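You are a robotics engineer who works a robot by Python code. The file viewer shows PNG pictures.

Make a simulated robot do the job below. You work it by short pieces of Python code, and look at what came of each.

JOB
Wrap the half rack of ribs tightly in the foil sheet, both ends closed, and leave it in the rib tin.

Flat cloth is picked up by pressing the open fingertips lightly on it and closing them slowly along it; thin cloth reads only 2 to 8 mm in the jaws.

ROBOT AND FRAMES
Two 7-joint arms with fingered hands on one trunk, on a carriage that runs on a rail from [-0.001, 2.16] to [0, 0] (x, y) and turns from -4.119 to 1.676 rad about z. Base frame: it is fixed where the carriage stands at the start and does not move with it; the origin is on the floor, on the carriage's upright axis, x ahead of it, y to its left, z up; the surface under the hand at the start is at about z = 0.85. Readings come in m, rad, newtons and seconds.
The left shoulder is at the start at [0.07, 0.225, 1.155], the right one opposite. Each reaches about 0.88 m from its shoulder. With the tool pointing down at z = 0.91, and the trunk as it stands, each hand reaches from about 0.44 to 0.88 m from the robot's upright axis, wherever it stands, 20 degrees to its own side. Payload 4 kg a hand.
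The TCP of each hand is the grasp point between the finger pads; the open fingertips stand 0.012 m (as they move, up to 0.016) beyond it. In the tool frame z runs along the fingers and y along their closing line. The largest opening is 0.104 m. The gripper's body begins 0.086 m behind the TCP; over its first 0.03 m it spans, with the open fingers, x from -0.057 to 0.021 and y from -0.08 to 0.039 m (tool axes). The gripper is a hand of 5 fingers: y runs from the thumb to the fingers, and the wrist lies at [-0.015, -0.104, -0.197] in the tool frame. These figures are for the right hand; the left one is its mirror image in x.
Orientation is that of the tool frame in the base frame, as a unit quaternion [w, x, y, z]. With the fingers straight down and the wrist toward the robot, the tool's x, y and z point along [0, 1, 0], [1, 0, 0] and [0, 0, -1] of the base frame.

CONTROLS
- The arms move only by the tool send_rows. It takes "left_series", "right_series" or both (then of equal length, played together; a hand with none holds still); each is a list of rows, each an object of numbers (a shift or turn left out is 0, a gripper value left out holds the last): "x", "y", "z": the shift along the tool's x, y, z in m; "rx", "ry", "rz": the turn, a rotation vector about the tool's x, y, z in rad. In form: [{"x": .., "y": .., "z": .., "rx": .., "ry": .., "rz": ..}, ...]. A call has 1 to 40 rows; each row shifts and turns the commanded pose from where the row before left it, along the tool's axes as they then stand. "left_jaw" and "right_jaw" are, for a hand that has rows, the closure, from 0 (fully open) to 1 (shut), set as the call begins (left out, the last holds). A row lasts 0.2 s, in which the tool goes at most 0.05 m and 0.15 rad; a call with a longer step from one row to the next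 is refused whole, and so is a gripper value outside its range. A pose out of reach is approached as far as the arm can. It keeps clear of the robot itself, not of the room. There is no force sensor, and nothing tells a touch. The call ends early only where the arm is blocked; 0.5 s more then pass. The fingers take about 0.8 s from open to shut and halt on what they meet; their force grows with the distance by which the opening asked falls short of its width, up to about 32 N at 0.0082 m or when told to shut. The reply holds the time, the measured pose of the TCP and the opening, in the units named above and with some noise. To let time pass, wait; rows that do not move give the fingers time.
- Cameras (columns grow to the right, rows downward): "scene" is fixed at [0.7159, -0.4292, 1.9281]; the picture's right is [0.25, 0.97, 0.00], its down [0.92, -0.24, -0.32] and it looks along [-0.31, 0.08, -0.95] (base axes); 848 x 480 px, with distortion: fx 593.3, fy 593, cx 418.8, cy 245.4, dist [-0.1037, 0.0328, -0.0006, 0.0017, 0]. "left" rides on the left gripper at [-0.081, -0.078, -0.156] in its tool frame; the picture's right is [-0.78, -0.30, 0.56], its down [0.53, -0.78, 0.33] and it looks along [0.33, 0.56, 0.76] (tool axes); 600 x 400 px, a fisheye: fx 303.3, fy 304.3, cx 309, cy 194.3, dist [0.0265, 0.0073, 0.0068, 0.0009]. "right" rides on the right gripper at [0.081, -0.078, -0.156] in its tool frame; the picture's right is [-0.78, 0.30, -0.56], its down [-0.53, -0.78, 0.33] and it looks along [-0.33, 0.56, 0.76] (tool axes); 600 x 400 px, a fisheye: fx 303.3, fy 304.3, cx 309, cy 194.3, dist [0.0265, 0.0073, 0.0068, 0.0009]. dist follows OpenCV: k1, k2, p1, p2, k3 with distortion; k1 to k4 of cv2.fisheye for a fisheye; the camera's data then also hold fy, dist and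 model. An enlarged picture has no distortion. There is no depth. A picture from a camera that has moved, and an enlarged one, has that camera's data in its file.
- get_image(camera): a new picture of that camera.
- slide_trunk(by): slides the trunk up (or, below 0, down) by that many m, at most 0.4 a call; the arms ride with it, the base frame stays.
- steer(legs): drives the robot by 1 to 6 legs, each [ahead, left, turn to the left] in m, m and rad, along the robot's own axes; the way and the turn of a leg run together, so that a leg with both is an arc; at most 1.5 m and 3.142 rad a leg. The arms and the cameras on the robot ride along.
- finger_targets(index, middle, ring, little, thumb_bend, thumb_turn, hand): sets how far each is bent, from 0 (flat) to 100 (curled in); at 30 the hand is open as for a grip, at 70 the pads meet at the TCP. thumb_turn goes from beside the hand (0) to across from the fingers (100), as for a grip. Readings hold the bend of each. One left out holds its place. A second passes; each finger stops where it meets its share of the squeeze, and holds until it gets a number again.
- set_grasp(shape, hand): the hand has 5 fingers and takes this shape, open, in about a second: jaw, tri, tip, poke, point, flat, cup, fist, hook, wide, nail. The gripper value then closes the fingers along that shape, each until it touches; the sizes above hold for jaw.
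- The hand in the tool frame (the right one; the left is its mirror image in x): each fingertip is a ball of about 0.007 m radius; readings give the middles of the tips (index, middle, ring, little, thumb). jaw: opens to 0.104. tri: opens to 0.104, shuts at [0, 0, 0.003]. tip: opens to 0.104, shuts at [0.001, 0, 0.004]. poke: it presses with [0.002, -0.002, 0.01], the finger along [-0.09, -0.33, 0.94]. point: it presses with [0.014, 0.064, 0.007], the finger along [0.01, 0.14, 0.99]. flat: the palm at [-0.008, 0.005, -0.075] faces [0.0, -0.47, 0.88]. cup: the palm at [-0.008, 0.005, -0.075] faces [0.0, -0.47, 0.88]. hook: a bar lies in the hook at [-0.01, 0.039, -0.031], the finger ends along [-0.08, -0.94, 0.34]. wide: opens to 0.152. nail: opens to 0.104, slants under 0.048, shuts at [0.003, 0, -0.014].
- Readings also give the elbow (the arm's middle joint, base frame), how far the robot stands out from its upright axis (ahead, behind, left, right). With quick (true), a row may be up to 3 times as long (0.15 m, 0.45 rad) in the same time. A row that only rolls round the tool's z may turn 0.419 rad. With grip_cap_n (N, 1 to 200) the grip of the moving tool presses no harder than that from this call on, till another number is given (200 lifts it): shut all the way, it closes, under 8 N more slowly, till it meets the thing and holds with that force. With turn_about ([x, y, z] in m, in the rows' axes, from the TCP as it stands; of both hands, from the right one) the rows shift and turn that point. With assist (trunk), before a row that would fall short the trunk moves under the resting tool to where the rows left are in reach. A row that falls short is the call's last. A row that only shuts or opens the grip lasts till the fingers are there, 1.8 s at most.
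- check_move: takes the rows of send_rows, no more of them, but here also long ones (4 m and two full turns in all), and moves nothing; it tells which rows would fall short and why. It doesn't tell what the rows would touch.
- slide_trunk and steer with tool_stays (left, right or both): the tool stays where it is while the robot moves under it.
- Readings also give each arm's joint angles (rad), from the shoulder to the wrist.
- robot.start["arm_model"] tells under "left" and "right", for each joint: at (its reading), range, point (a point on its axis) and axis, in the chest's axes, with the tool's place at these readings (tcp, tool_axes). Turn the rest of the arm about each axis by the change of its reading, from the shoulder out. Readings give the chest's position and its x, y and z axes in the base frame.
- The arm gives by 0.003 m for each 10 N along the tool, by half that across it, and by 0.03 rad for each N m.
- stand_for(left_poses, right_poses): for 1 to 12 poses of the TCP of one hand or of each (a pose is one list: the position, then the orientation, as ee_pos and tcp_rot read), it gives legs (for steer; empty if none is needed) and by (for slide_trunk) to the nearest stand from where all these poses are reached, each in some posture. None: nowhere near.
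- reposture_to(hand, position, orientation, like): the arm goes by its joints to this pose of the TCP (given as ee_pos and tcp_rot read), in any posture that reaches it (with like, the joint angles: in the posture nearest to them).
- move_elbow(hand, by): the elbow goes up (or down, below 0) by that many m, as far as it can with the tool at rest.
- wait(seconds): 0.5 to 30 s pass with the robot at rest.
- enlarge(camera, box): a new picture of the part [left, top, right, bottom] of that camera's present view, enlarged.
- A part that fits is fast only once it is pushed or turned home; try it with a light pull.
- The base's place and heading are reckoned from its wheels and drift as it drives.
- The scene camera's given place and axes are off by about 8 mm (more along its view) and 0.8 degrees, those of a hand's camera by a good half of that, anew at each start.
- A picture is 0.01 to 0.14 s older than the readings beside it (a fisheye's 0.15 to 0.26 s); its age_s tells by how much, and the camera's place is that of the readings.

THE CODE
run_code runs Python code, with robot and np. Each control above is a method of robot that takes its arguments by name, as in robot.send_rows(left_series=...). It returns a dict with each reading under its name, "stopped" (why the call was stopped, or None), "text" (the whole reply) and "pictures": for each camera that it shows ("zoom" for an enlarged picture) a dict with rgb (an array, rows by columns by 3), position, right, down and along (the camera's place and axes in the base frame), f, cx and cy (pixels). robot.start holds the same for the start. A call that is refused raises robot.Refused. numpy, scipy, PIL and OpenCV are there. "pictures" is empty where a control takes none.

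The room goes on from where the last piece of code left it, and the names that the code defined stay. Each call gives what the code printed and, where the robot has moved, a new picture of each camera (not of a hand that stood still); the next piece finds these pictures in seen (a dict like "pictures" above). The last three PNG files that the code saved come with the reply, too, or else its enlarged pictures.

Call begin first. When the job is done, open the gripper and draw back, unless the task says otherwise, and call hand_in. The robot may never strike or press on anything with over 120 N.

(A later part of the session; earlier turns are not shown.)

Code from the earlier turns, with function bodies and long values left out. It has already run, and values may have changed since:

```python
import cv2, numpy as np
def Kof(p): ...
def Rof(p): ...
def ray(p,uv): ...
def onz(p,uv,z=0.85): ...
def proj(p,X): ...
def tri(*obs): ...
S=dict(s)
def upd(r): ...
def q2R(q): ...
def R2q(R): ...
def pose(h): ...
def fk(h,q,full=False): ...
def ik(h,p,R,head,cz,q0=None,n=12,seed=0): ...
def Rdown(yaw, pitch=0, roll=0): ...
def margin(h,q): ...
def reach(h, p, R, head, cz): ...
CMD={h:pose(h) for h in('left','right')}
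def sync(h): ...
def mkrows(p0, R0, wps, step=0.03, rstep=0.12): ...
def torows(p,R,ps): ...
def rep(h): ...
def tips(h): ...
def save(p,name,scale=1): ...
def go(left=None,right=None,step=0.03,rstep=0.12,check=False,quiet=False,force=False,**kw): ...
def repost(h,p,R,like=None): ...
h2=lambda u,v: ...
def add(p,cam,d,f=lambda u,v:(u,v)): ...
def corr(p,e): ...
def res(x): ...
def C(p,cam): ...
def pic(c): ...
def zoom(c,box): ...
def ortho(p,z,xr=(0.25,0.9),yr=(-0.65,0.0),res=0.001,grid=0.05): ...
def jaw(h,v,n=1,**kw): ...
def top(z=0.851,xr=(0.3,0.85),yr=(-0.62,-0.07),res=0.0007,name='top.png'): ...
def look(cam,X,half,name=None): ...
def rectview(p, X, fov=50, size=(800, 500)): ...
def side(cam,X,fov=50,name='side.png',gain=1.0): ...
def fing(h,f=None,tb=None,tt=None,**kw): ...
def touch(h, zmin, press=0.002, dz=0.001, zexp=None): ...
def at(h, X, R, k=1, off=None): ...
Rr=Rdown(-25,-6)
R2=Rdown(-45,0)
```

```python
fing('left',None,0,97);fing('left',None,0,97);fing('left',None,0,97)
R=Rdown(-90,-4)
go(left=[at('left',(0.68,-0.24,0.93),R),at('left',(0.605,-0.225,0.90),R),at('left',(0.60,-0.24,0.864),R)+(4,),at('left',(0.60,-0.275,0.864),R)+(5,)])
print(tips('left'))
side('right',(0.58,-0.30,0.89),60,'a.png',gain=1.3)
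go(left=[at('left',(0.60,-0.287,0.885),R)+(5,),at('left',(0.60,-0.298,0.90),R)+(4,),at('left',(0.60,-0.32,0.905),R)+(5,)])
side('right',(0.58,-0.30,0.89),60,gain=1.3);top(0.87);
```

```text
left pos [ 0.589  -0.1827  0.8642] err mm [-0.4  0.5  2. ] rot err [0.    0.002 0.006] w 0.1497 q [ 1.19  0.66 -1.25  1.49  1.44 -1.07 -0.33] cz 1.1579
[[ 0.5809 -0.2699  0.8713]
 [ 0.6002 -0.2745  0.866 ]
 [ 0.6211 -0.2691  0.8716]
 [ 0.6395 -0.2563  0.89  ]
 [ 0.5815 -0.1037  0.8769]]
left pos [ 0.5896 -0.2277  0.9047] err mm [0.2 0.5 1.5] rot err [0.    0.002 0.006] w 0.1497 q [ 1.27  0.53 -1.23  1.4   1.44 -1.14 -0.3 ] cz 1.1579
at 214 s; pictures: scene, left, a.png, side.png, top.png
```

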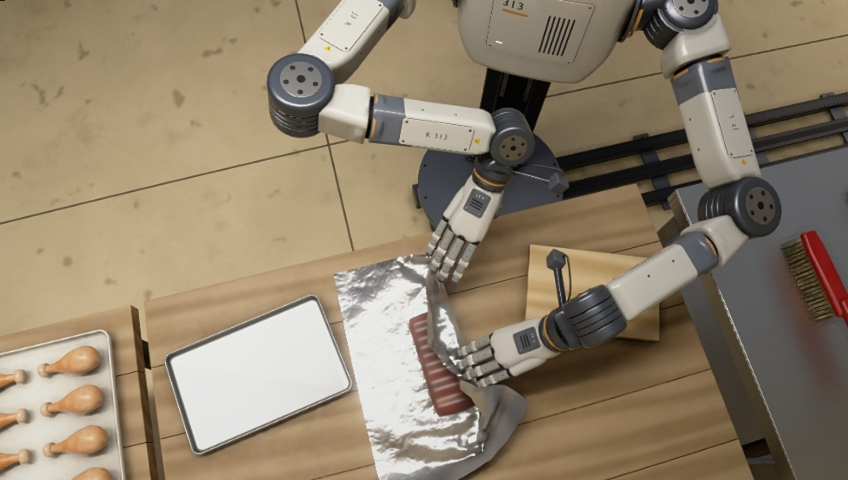

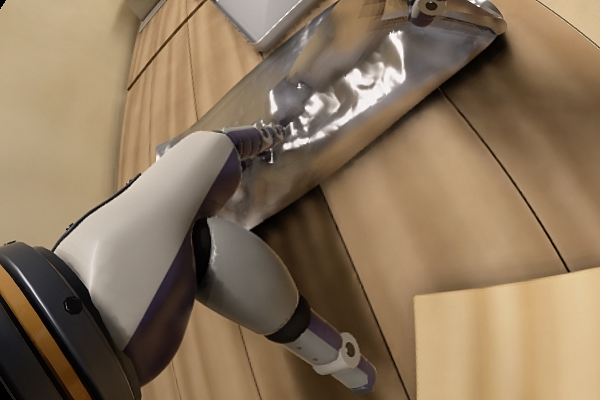

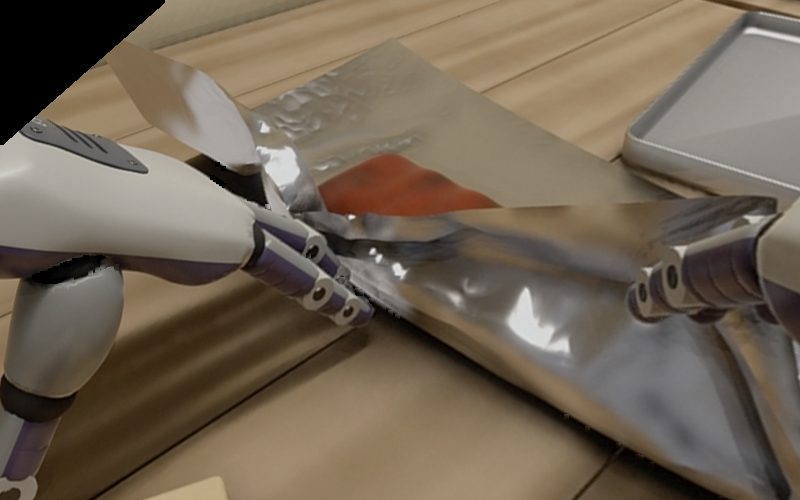

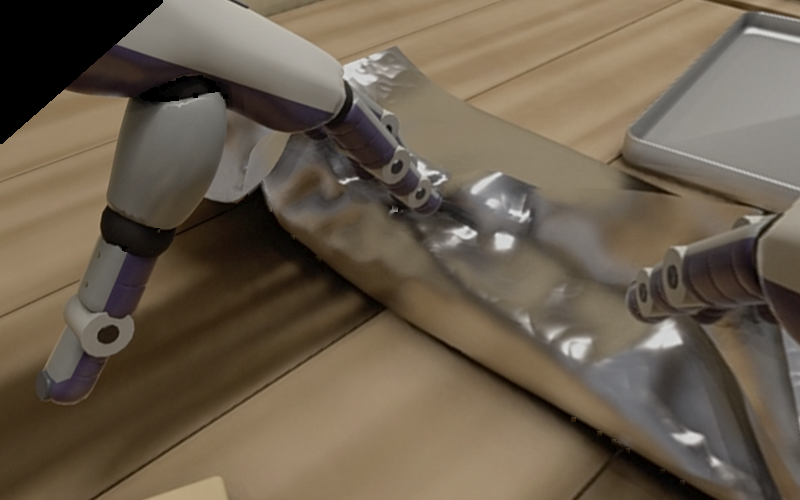

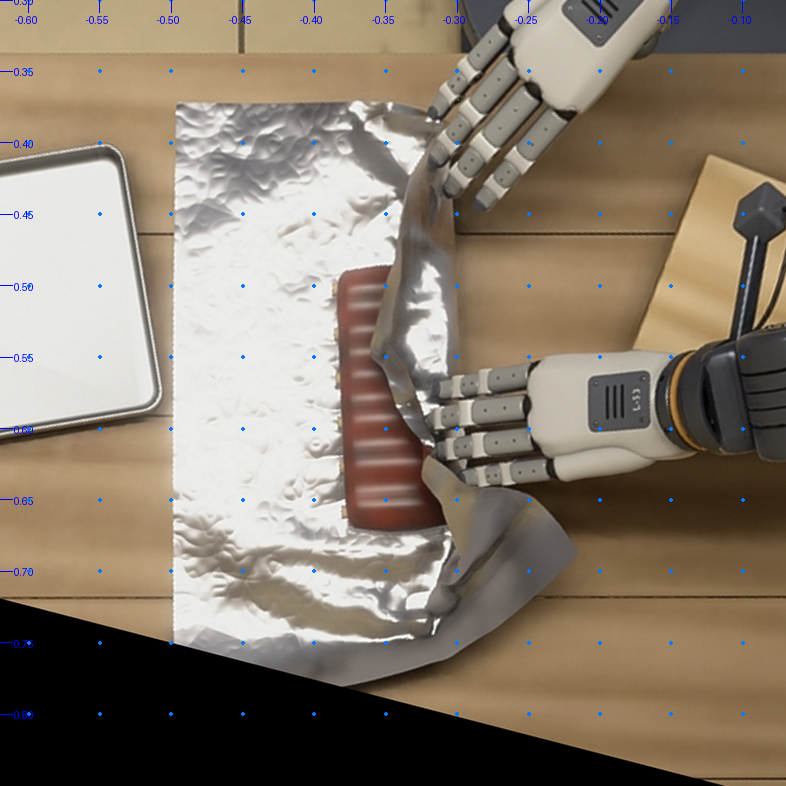

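```python
R3=Rdown(-8,0)
go(right=[at('right',(0.47,-0.30,0.93),Rdown(-25,0))+(4,),at('right',(0.525,-0.295,0.92),R3)+(5,),at('right',(0.53,-0.335,0.905),R3)+(6,),at('right',(0.53,-0.36,0.897),R3)+(5,)])
print(tips('right'))
side('right',(0.58,-0.33,0.89),70,gain=1.3);top(0.88);
side('left',(0.52,-0.33,0.89),70,'a.png');
```

```text
right pos [ 0.4416 -0.3356  0.8883] err mm [ 1.2  0.7 -1. ] rot err [-0.003  0.    -0.   ] w 0.1496 q [ 1.64  0.68 -1.88  1.96  0.9  -0.98  1.18] cz 1.1584
[[ 0.5279 -0.3378  0.9025]
 [ 0.5312 -0.3593  0.896 ]
 [ 0.5238 -0.3782  0.9009]
 [ 0.5045 -0.3942  0.9182]
 [ 0.364  -0.3177  0.8959]]
at 218 s; pictures: scene, right, side.png, top.png, a.png
```

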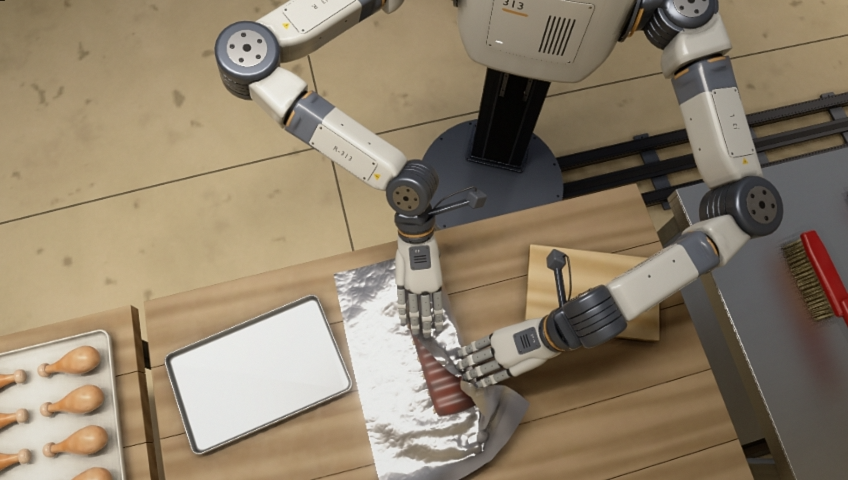

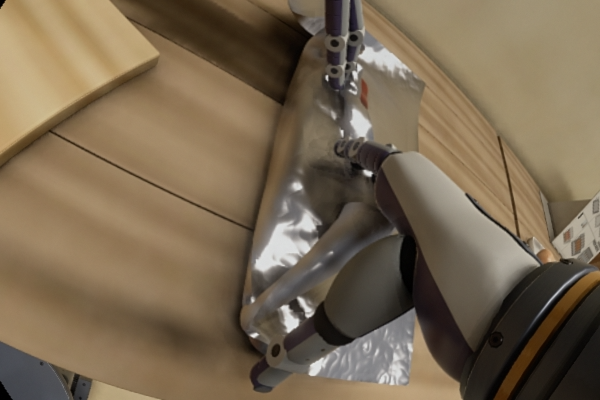

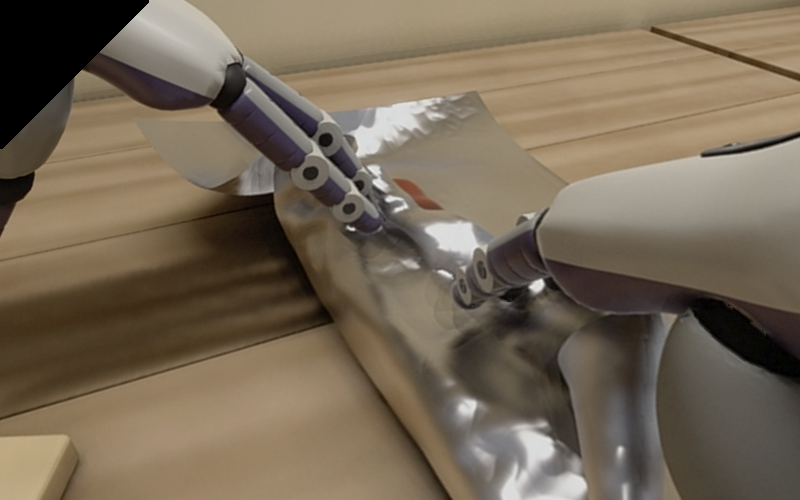

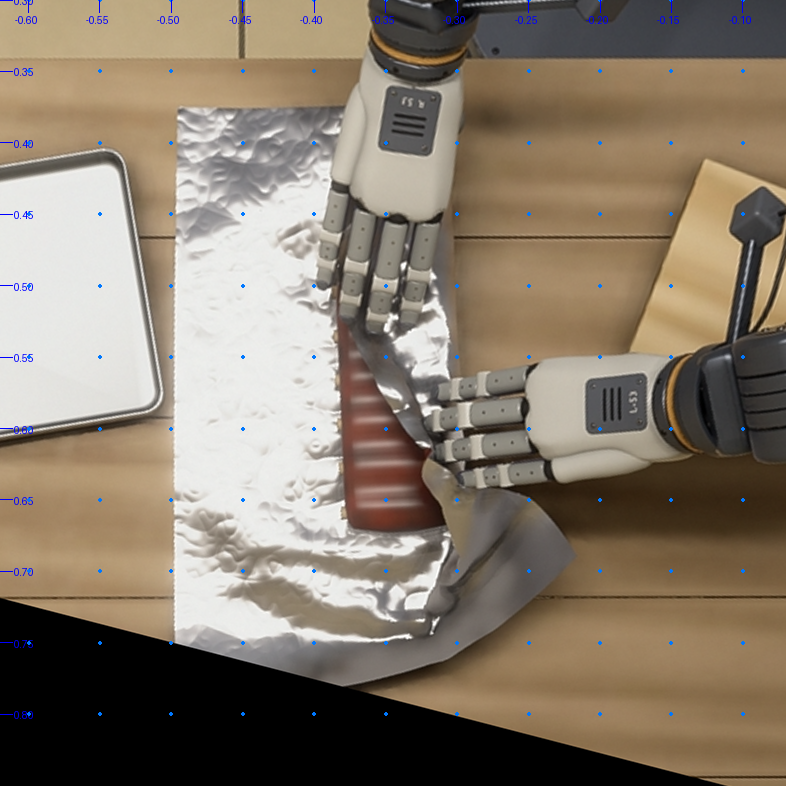

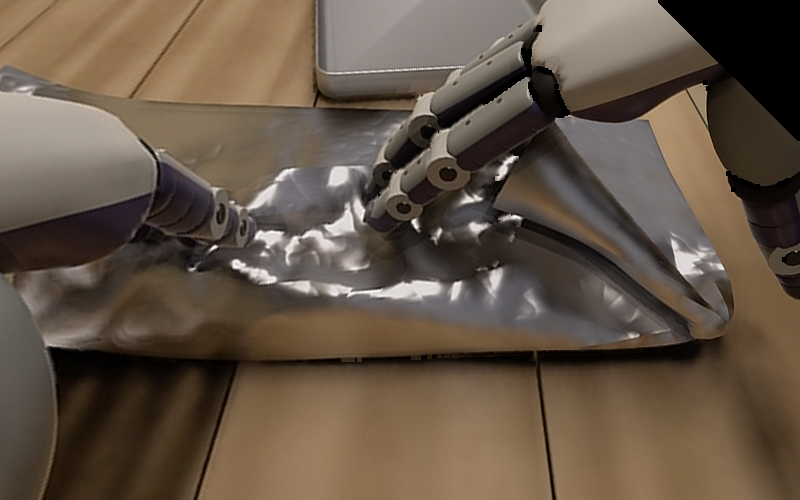

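```python
touch('right',CMD['right'][0][2]-0.014,0.002,dz=0.0015); print(tips('right'))
R=Rdown(-80,-4)
go(left=[at('left',(0.59,-0.26,0.905),Rdown(-90,-4)),at('left',(0.60,-0.19,0.90),Rdown(-90,-4)),at('left',(0.68,-0.15,0.885),R),at('left',(0.70,-0.17,0.868),R)+(3,)])
print(tips('left'))
side('left',(0.69,-0.29,0.89),70,'a.png');top(0.88);
```

```text
[(np.float64(0.8878), 0.8879), (np.float64(0.8863), 0.8851), (np.float64(0.8848), 0.8849), (np.float64(0.8833), 0.8841), (np.float64(0.8818), 0.8836), (np.float64(0.8803), 0.8839)]
[[ 0.5274 -0.3377  0.8997]
 [ 0.5324 -0.3601  0.8944]
 [ 0.5231 -0.378   0.8982]
 [ 0.5035 -0.3939  0.9152]
 [ 0.3637 -0.3171  0.89  ]]
left pos [ 0.6725 -0.0796  0.8689] err mm [-1.1  1.8  2.7] rot err [-0.002  0.002 -0.   ] w 0.1497 q [ 1.16  0.84 -1.18  1.39  1.54 -1.07 -0.47] cz 1.1577
[[ 0.6792 -0.1669  0.8762]
 [ 0.6989 -0.1682  0.8708]
 [ 0.7175 -0.1598  0.8757]
 [ 0.7346 -0.1437  0.8948]
 [ 0.653  -0.0038  0.8814]]
at 225 s; pictures: scene, right, left, a.png, top.png
```

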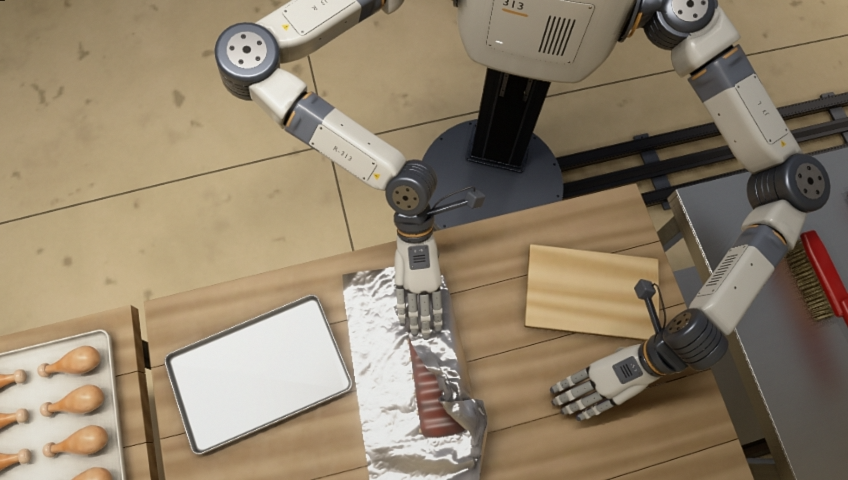

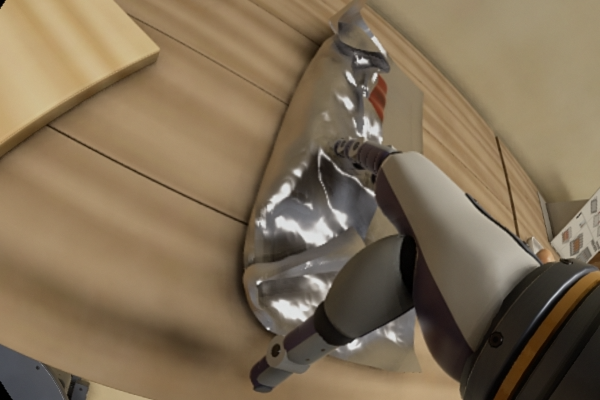

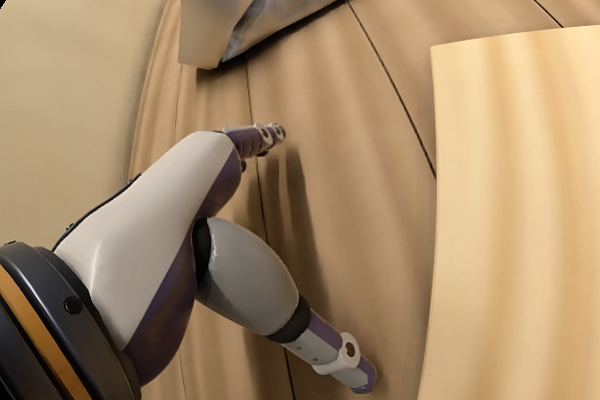

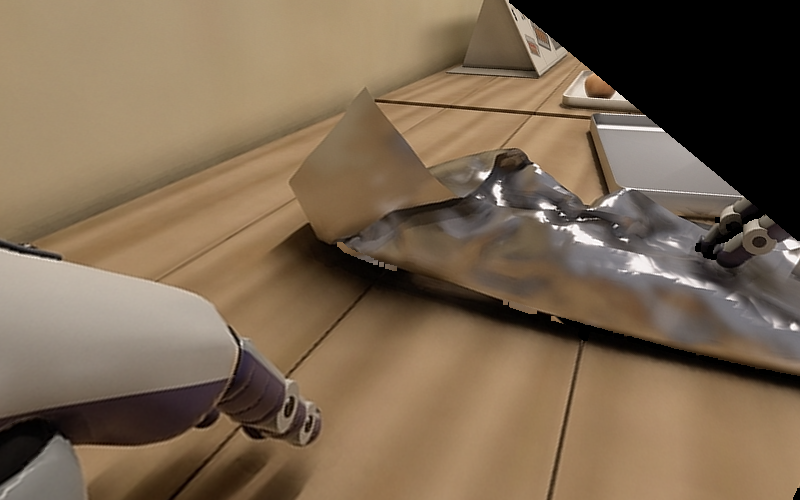

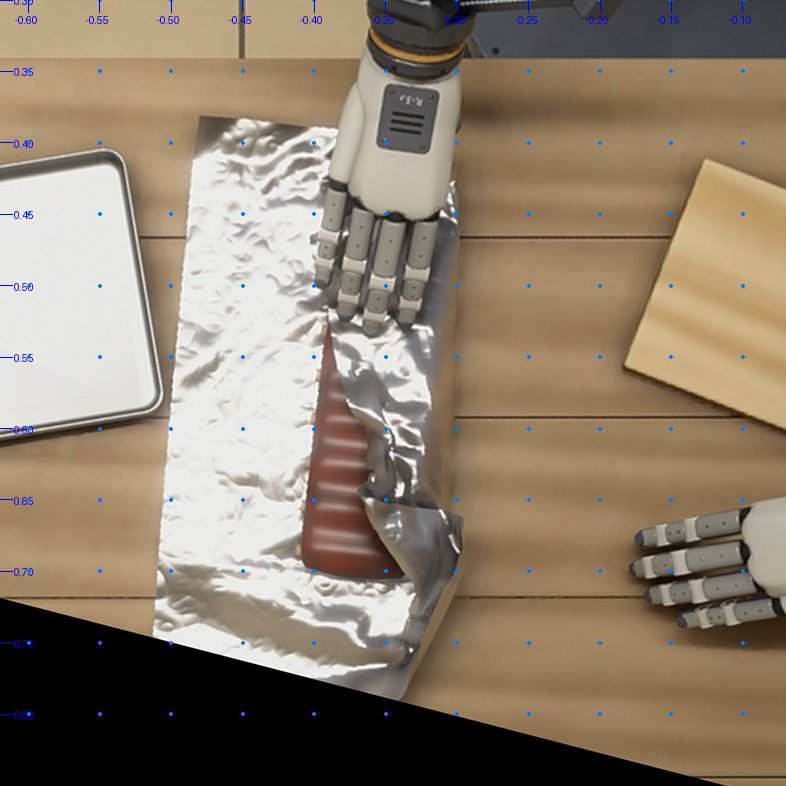

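```python
a=look('scene',(0.62,-0.36,0.87),100)
upd(robot.wait(seconds=1.5)); rep('right'); print(tips('right'))
b=look('scene',(0.62,-0.36,0.87),100)
save(np.vstack([a['rgb'],b['rgb']]),'a.png')
side('right',(0.55,-0.33,0.88),70,gain=1.3);
```

```text
right pos [ 0.4397 -0.3375  0.882 ] err mm [-0.7 -1.2  1.7] rot err [-0.005 -0.01  -0.002] w 0.1496 q [ 1.62  0.68 -1.88  1.96  0.87 -0.97  1.2 ] cz 1.1577
[[ 0.5259 -0.3398  0.897 ]
 [ 0.5288 -0.3615  0.8887]
 [ 0.5217 -0.3801  0.8955]
 [ 0.5022 -0.3961  0.9126]
 [ 0.3621 -0.3194  0.8888]]
at 231 s; pictures: scene, a.png, side.png
```

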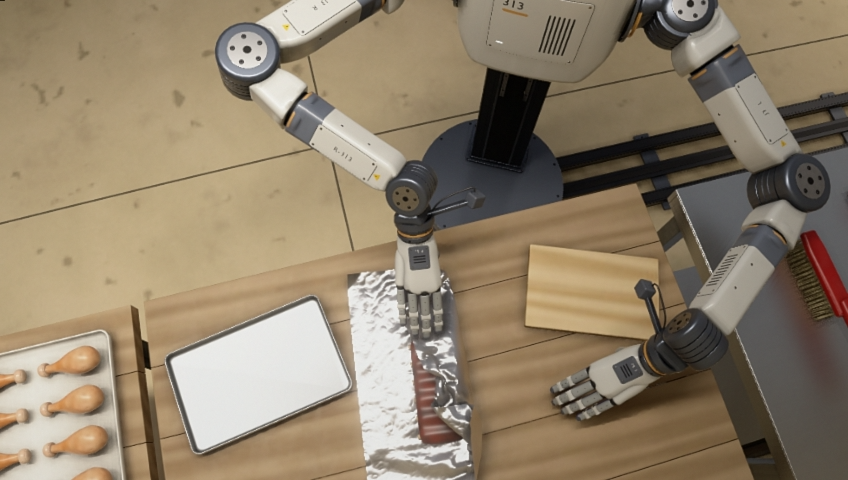

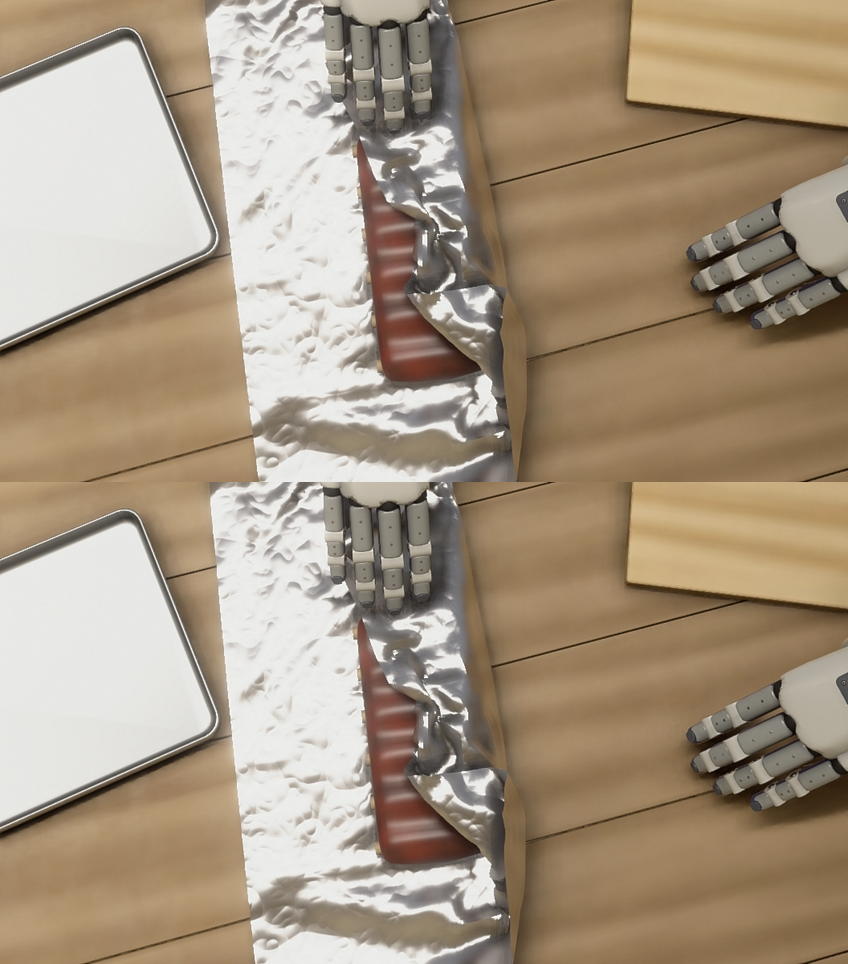

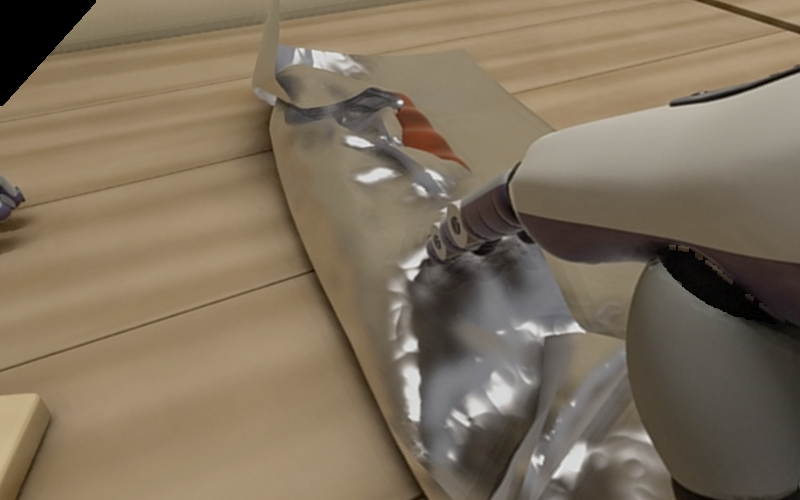

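```python
p0,R0=CMD['right']
go(right=[(p0+[0,0,0.02],None,4),(p0+[-0.05,0,0.10],None),((0.37,-0.42,1.0),Rdown(5,30))],
   left=[at('left',(0.70,-0.16,0.93),Rdown(-80,10))])
upd(robot.wait(seconds=1))
side('right',(0.58,-0.36,0.87),65,gain=1.3);top(0.875);side('left',(0.62,-0.35,0.88),85,'a.png');
```

```text
left pos [ 0.6755 -0.0733  0.9086] err mm [1.3 1.2 2.6] rot err [ 0.004 -0.004  0.001] w 0.1497 q [ 1.06  0.96 -1.05  1.49  1.69 -0.91 -0.58] cz 1.1629
right pos [ 0.37   -0.4195  1.0014] err mm [0.  0.5 1.4] rot err [-0.001  0.001 -0.001] w 0.1496 q [ 1.64  1.33 -1.8   2.25  0.63 -0.42  0.94] cz 1.1629
at 236 s; pictures: scene, right, left, side.png, top.png, a.png
```

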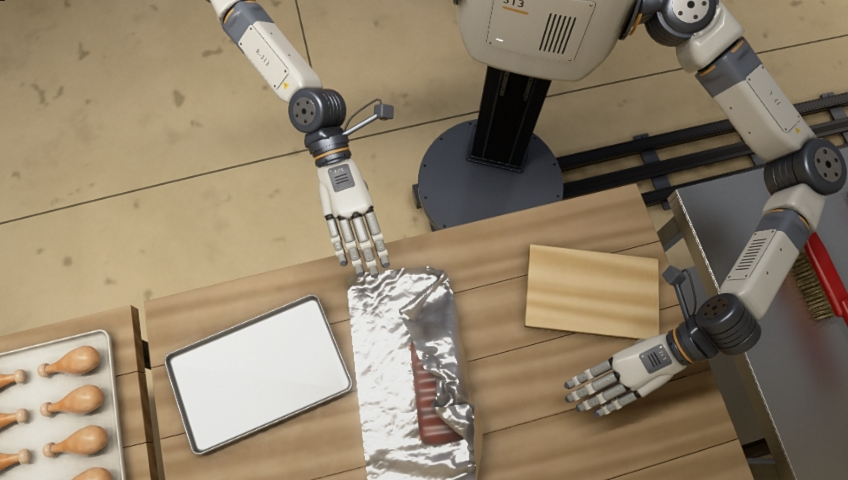

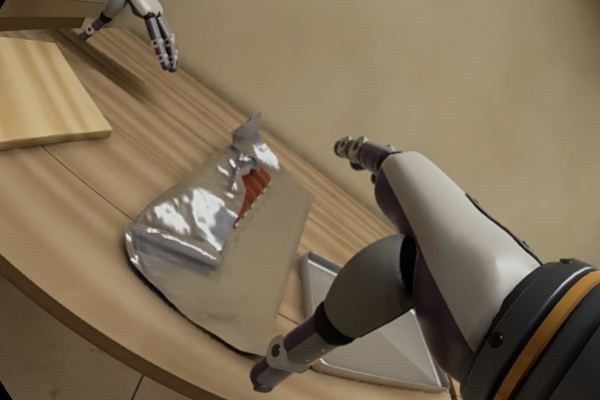

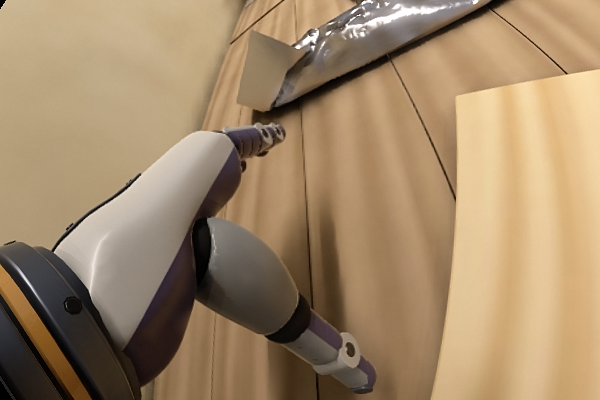

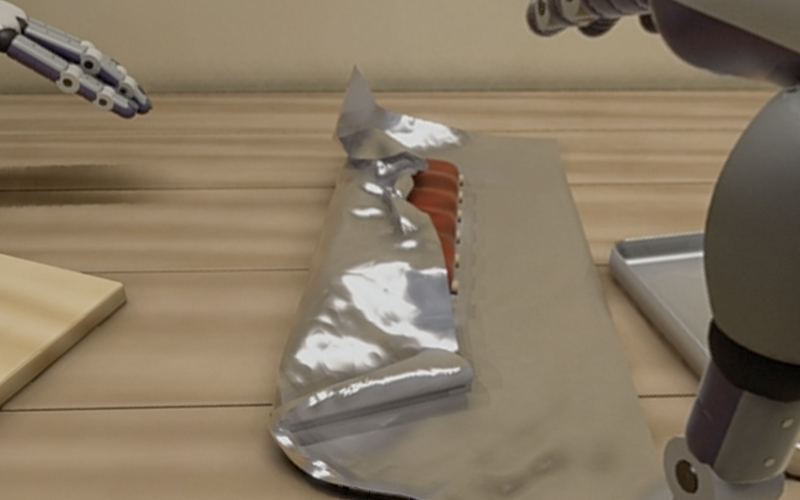

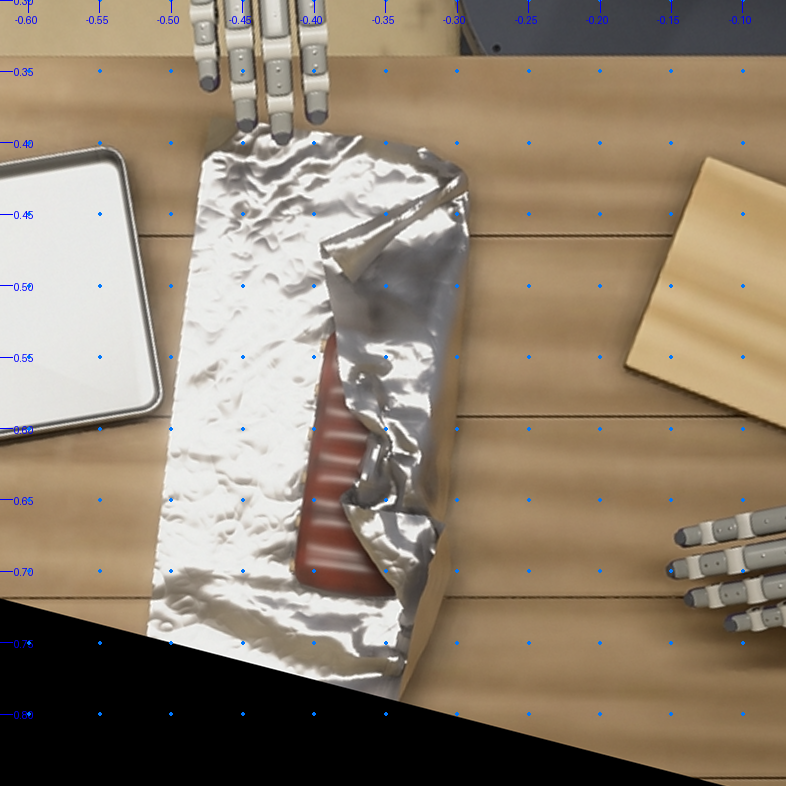

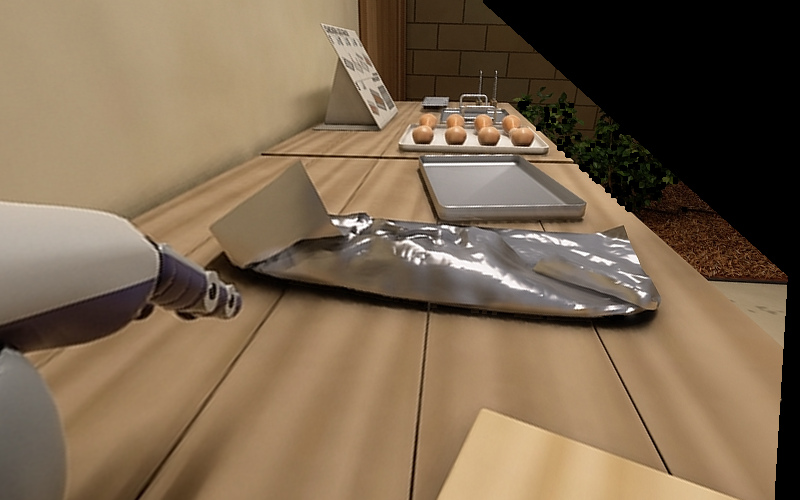

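```python
vr=side('right',(0.62,-0.38,0.87),50,'side.png',gain=1.3)
vl=side('left',(0.68,-0.36,0.88),60,'a.png')
ps=look('scene',(0.62,-0.38,0.87),115,'b.png')
pr=pic('right')
print(onz(pr,(313,196),0.852),onz(pr,(265,358),0.86))
```

```text
[ 0.8076 -0.5236  0.852 ] [ 0.383  -0.4741  0.86  ]
at 236 s; pictures: side.png, a.png, b.png
```

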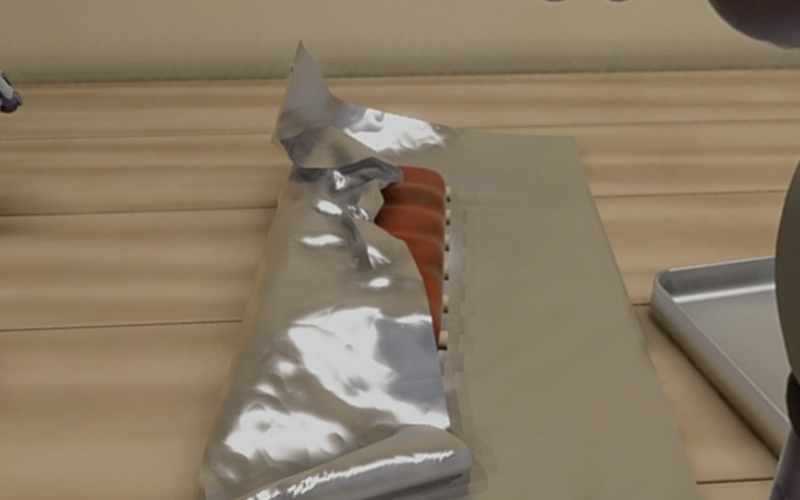

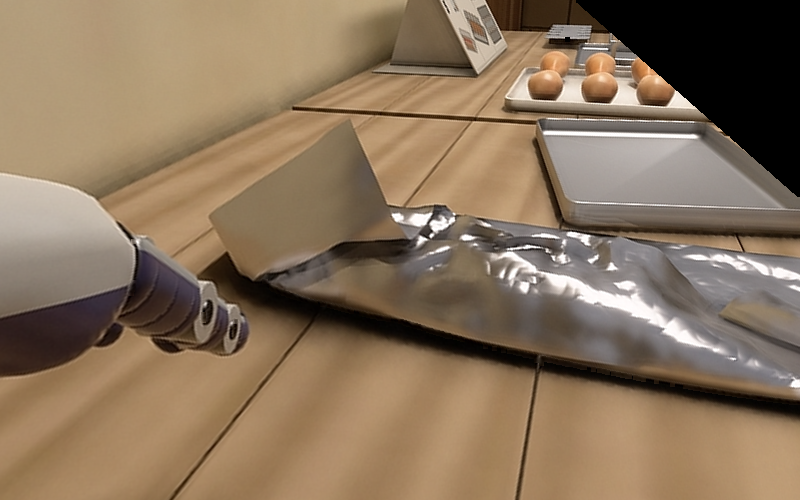

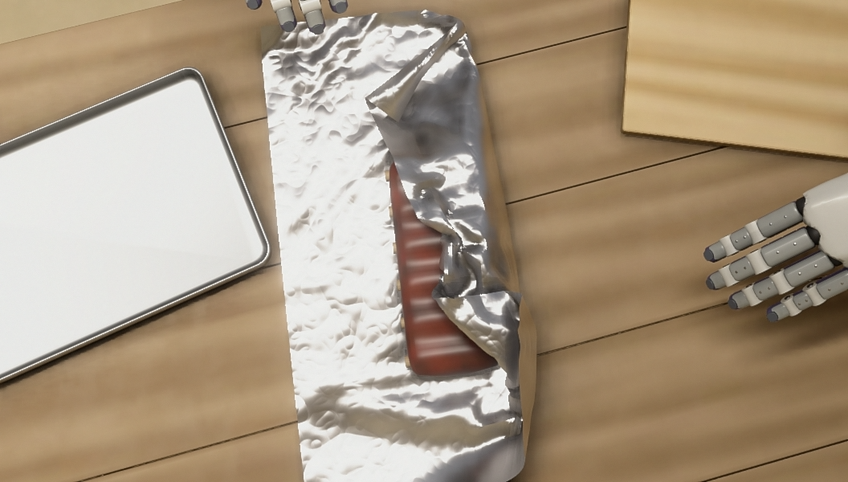

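```python
go(left=[((0.62,-0.15,0.98),Rdown(-90))])
upd(robot.set_grasp(shape='wide',hand='left')); jaw('left',0.15,3); print(S['left_grip_width'],S['left_fingertips'])
go(left=[((0.60,-0.357,0.96),Rdown(-97)),((0.60,-0.357,0.90),None,4)])
print(tips('left'))
side('right',(0.60,-0.36,0.87),50,'side.png',gain=1.3);
```

```text
left pos [ 0.6199 -0.1496  0.9839] err mm [-0.1  0.4  3.9] rot err [-0.002  0.     0.002] w 0.1497 q [ 1.33  0.74 -1.12  1.49  1.61 -1.24 -0.4 ] cz 1.1539
0.1291 [[-0.0058, 0.0711, -0.0053], [0.0114, 0.0724, -0.0032], [0.0282, 0.0721, -0.0085], [0.0431, 0.0688, -0.0277], [-0.0002, -0.0709, -0.0058]]
left pos [ 0.5998 -0.3562  0.9019] err mm [-0.2  0.8  1.9] rot err [-0.004  0.002 -0.002] w 0.1286 q [ 1.34  0.12 -1.21  0.79  1.56 -1.11 -0.65] cz 1.1543
[[ 0.5853 -0.426   0.9075]
 [ 0.6022 -0.4294  0.9054]
 [ 0.6189 -0.4312  0.9106]
 [ 0.6341 -0.4297  0.9298]
 [ 0.6088 -0.2846  0.9068]]
at 243 s; pictures: scene, left, side.png
```

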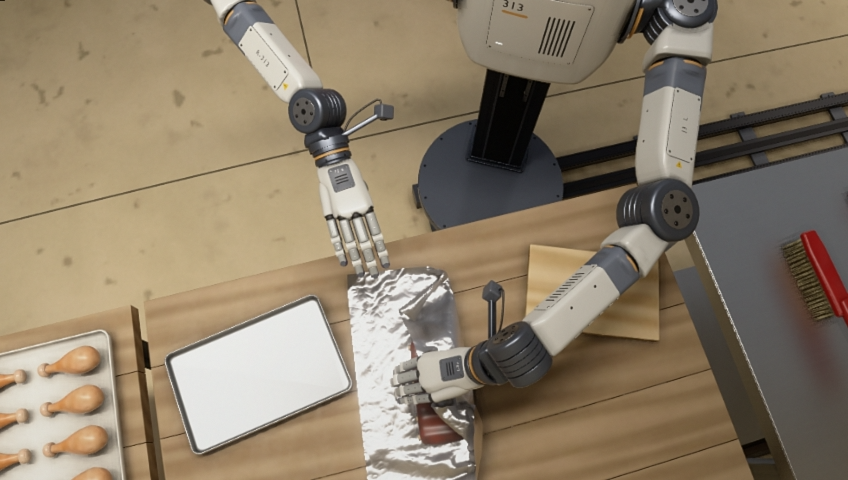

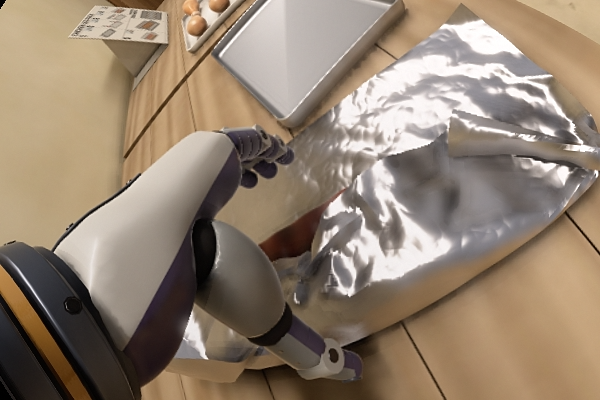

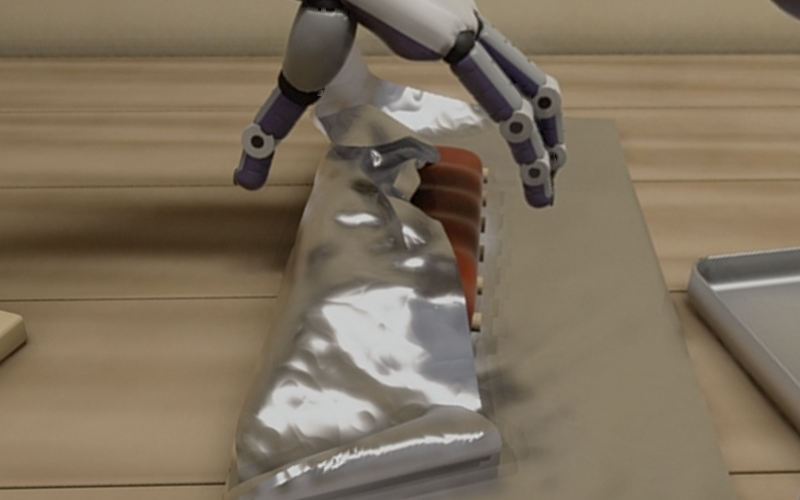

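```python
go(left=[((0.60,-0.359,0.864),None,5)])
jaw('left',1.0,4,grip_cap_n=10); print(S['left_grip_width'],tips('left'))
side('right',(0.60,-0.36,0.87),50,'a.png',gain=1.3)
go(left=[((0.555,-0.325,0.866),Rdown(-96),6)]); print(S['left_grip_width'])
side('right',(0.56,-0.33,0.87),60,'side.png',gain=1.3);
```

```text
left pos [ 0.5998 -0.357   0.8653] err mm [-0.2  2.   1.3] rot err [-0.002  0.002 -0.004] w 0.1286 q [ 1.29  0.1  -1.21  0.75  1.54 -1.06 -0.7 ] cz 1.1543
0.084 [[ 0.5861 -0.4129  0.8621]
 [ 0.6033 -0.4106  0.8606]
 [ 0.62   -0.4126  0.8643]
 [ 0.6355 -0.412   0.8812]
 [ 0.6042 -0.3107  0.8615]]
left pos [ 0.5561 -0.3234  0.8667] err mm [1.1 1.6 0.7] rot err [-0.    -0.002 -0.001] w 0.0809 q [ 1.23  0.29 -1.26  1.18  1.44 -1.03 -0.42] cz 1.1573
0.0809
at 249 s; pictures: scene, left, a.png, side.png
```

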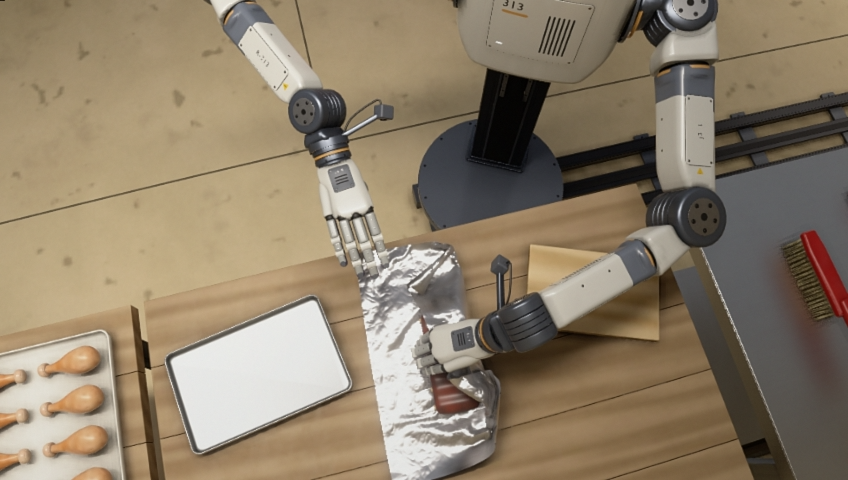

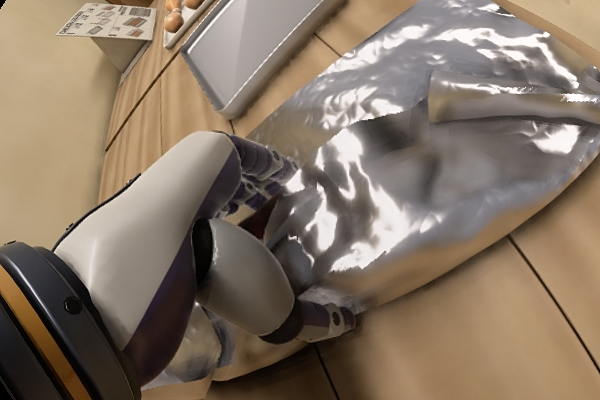

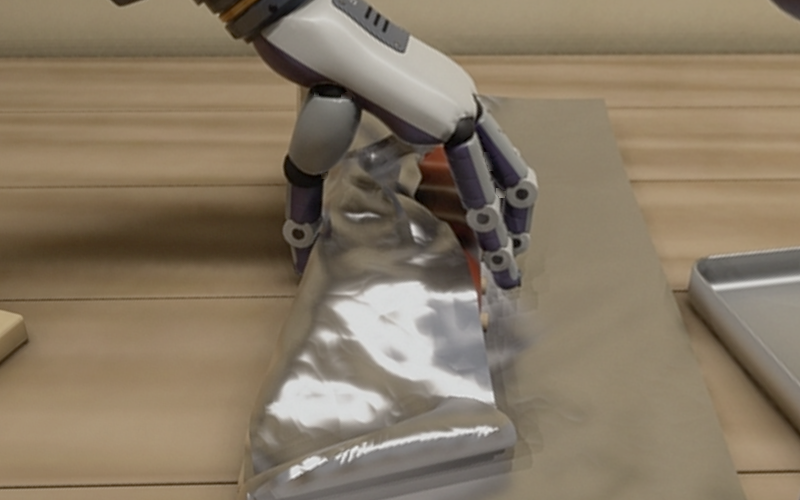

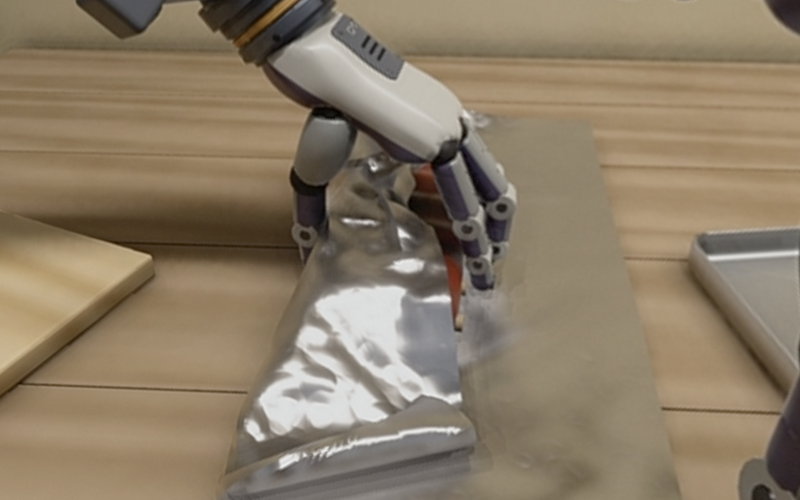

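```python
go(left=[((0.51,-0.295,0.865),Rdown(-96),6)]); print(S['left_grip_width'])
jaw('left',0.1,4)
go(left=[((0.51,-0.293,0.95),None,5),((0.62,-0.12,0.98),Rdown(-80,10))],right=[((0.33,-0.40,1.02),Rdown(8,25))])
side('right',(0.53,-0.30,0.87),70,'side.png',gain=1.3);top(0.875,xr=(0.25,0.8));side('left',(0.58,-0.30,0.88),85,'a.png');
```

```text
left pos [ 0.5115 -0.2961  0.8666] err mm [ 1.5 -1.1  1.6] rot err [-0.006 -0.004 -0.001] w 0.0812 q [ 1.2   0.41 -1.3   1.45  1.36 -1.   -0.24] cz 1.1574
0.0812
left pos [ 0.6197 -0.1194  0.9815] err mm [-0.3  0.6  1.5] rot err [-0.002  0.001 -0.004] w 0.1373 q [ 1.21  0.94 -1.06  1.7   1.58 -1.   -0.26] cz 1.154
right pos [ 0.3306 -0.4001  1.0222] err mm [ 0.6 -0.1  2.2] rot err [ 0.004 -0.002 -0.006] w 0.1496 q [ 1.82  1.41 -1.82  2.36  1.05 -0.54  0.63] cz 1.154
at 256 s; pictures: scene, right, left, side.png, top.png, a.png
```

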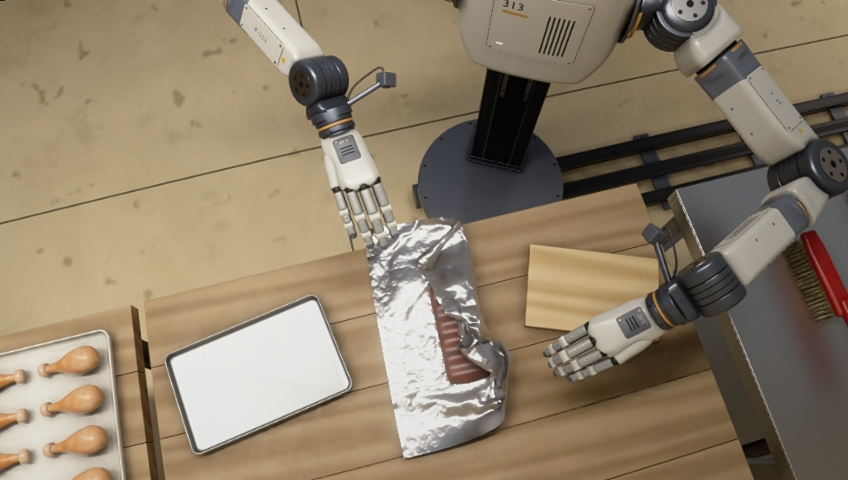

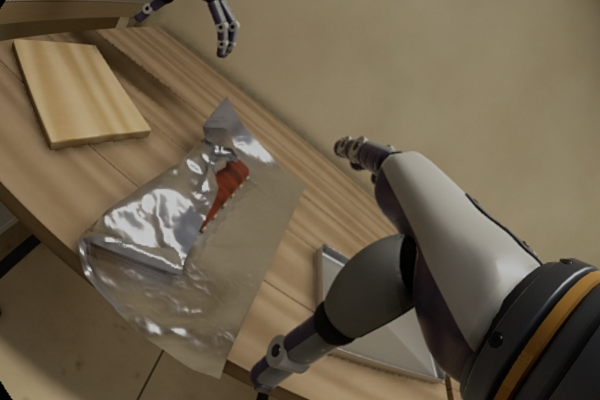

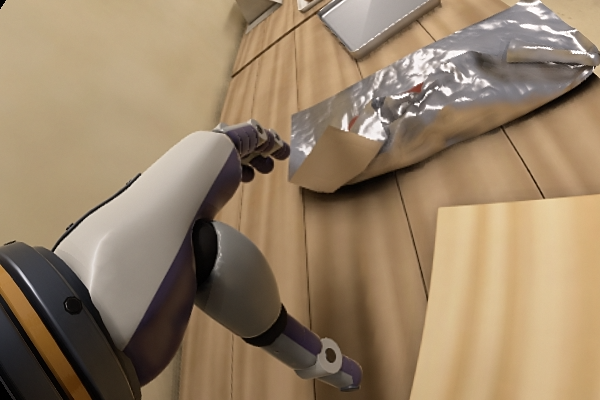

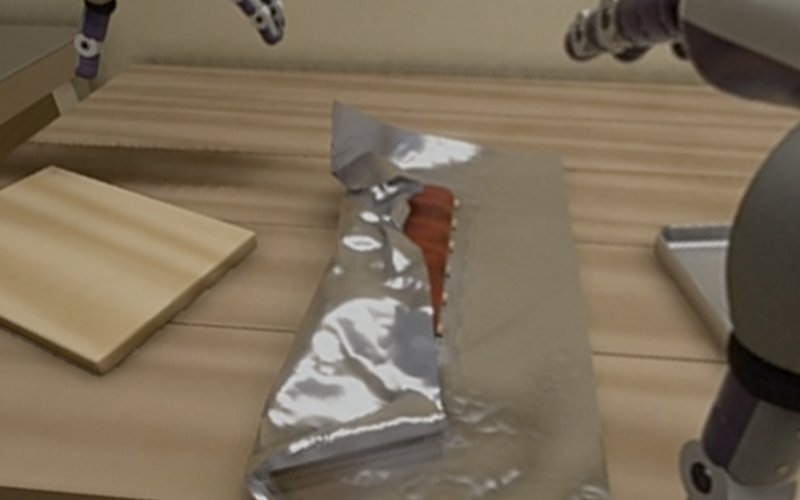

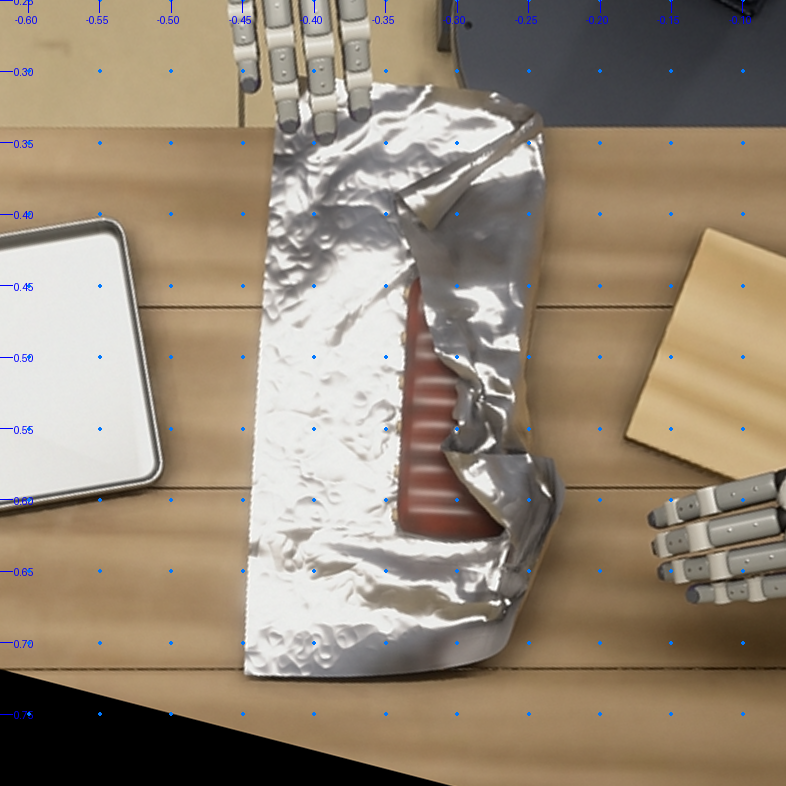

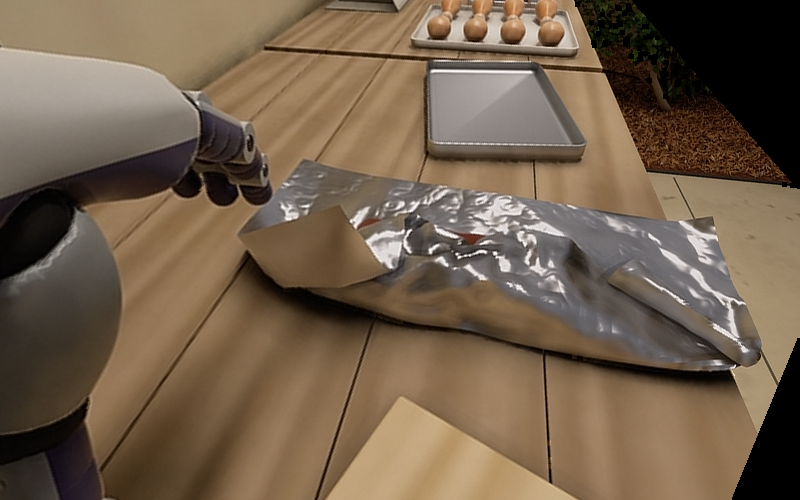

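```python
vr=side('right',(0.62,-0.27,0.90),30,'side.png',gain=1.3)
vl=side('left',(0.62,-0.27,0.90),50,'a.png')
ps=look('scene',(0.62,-0.28,0.89),60,'b.png')
```

```text
at 256 s; pictures: side.png, a.png, b.png
```

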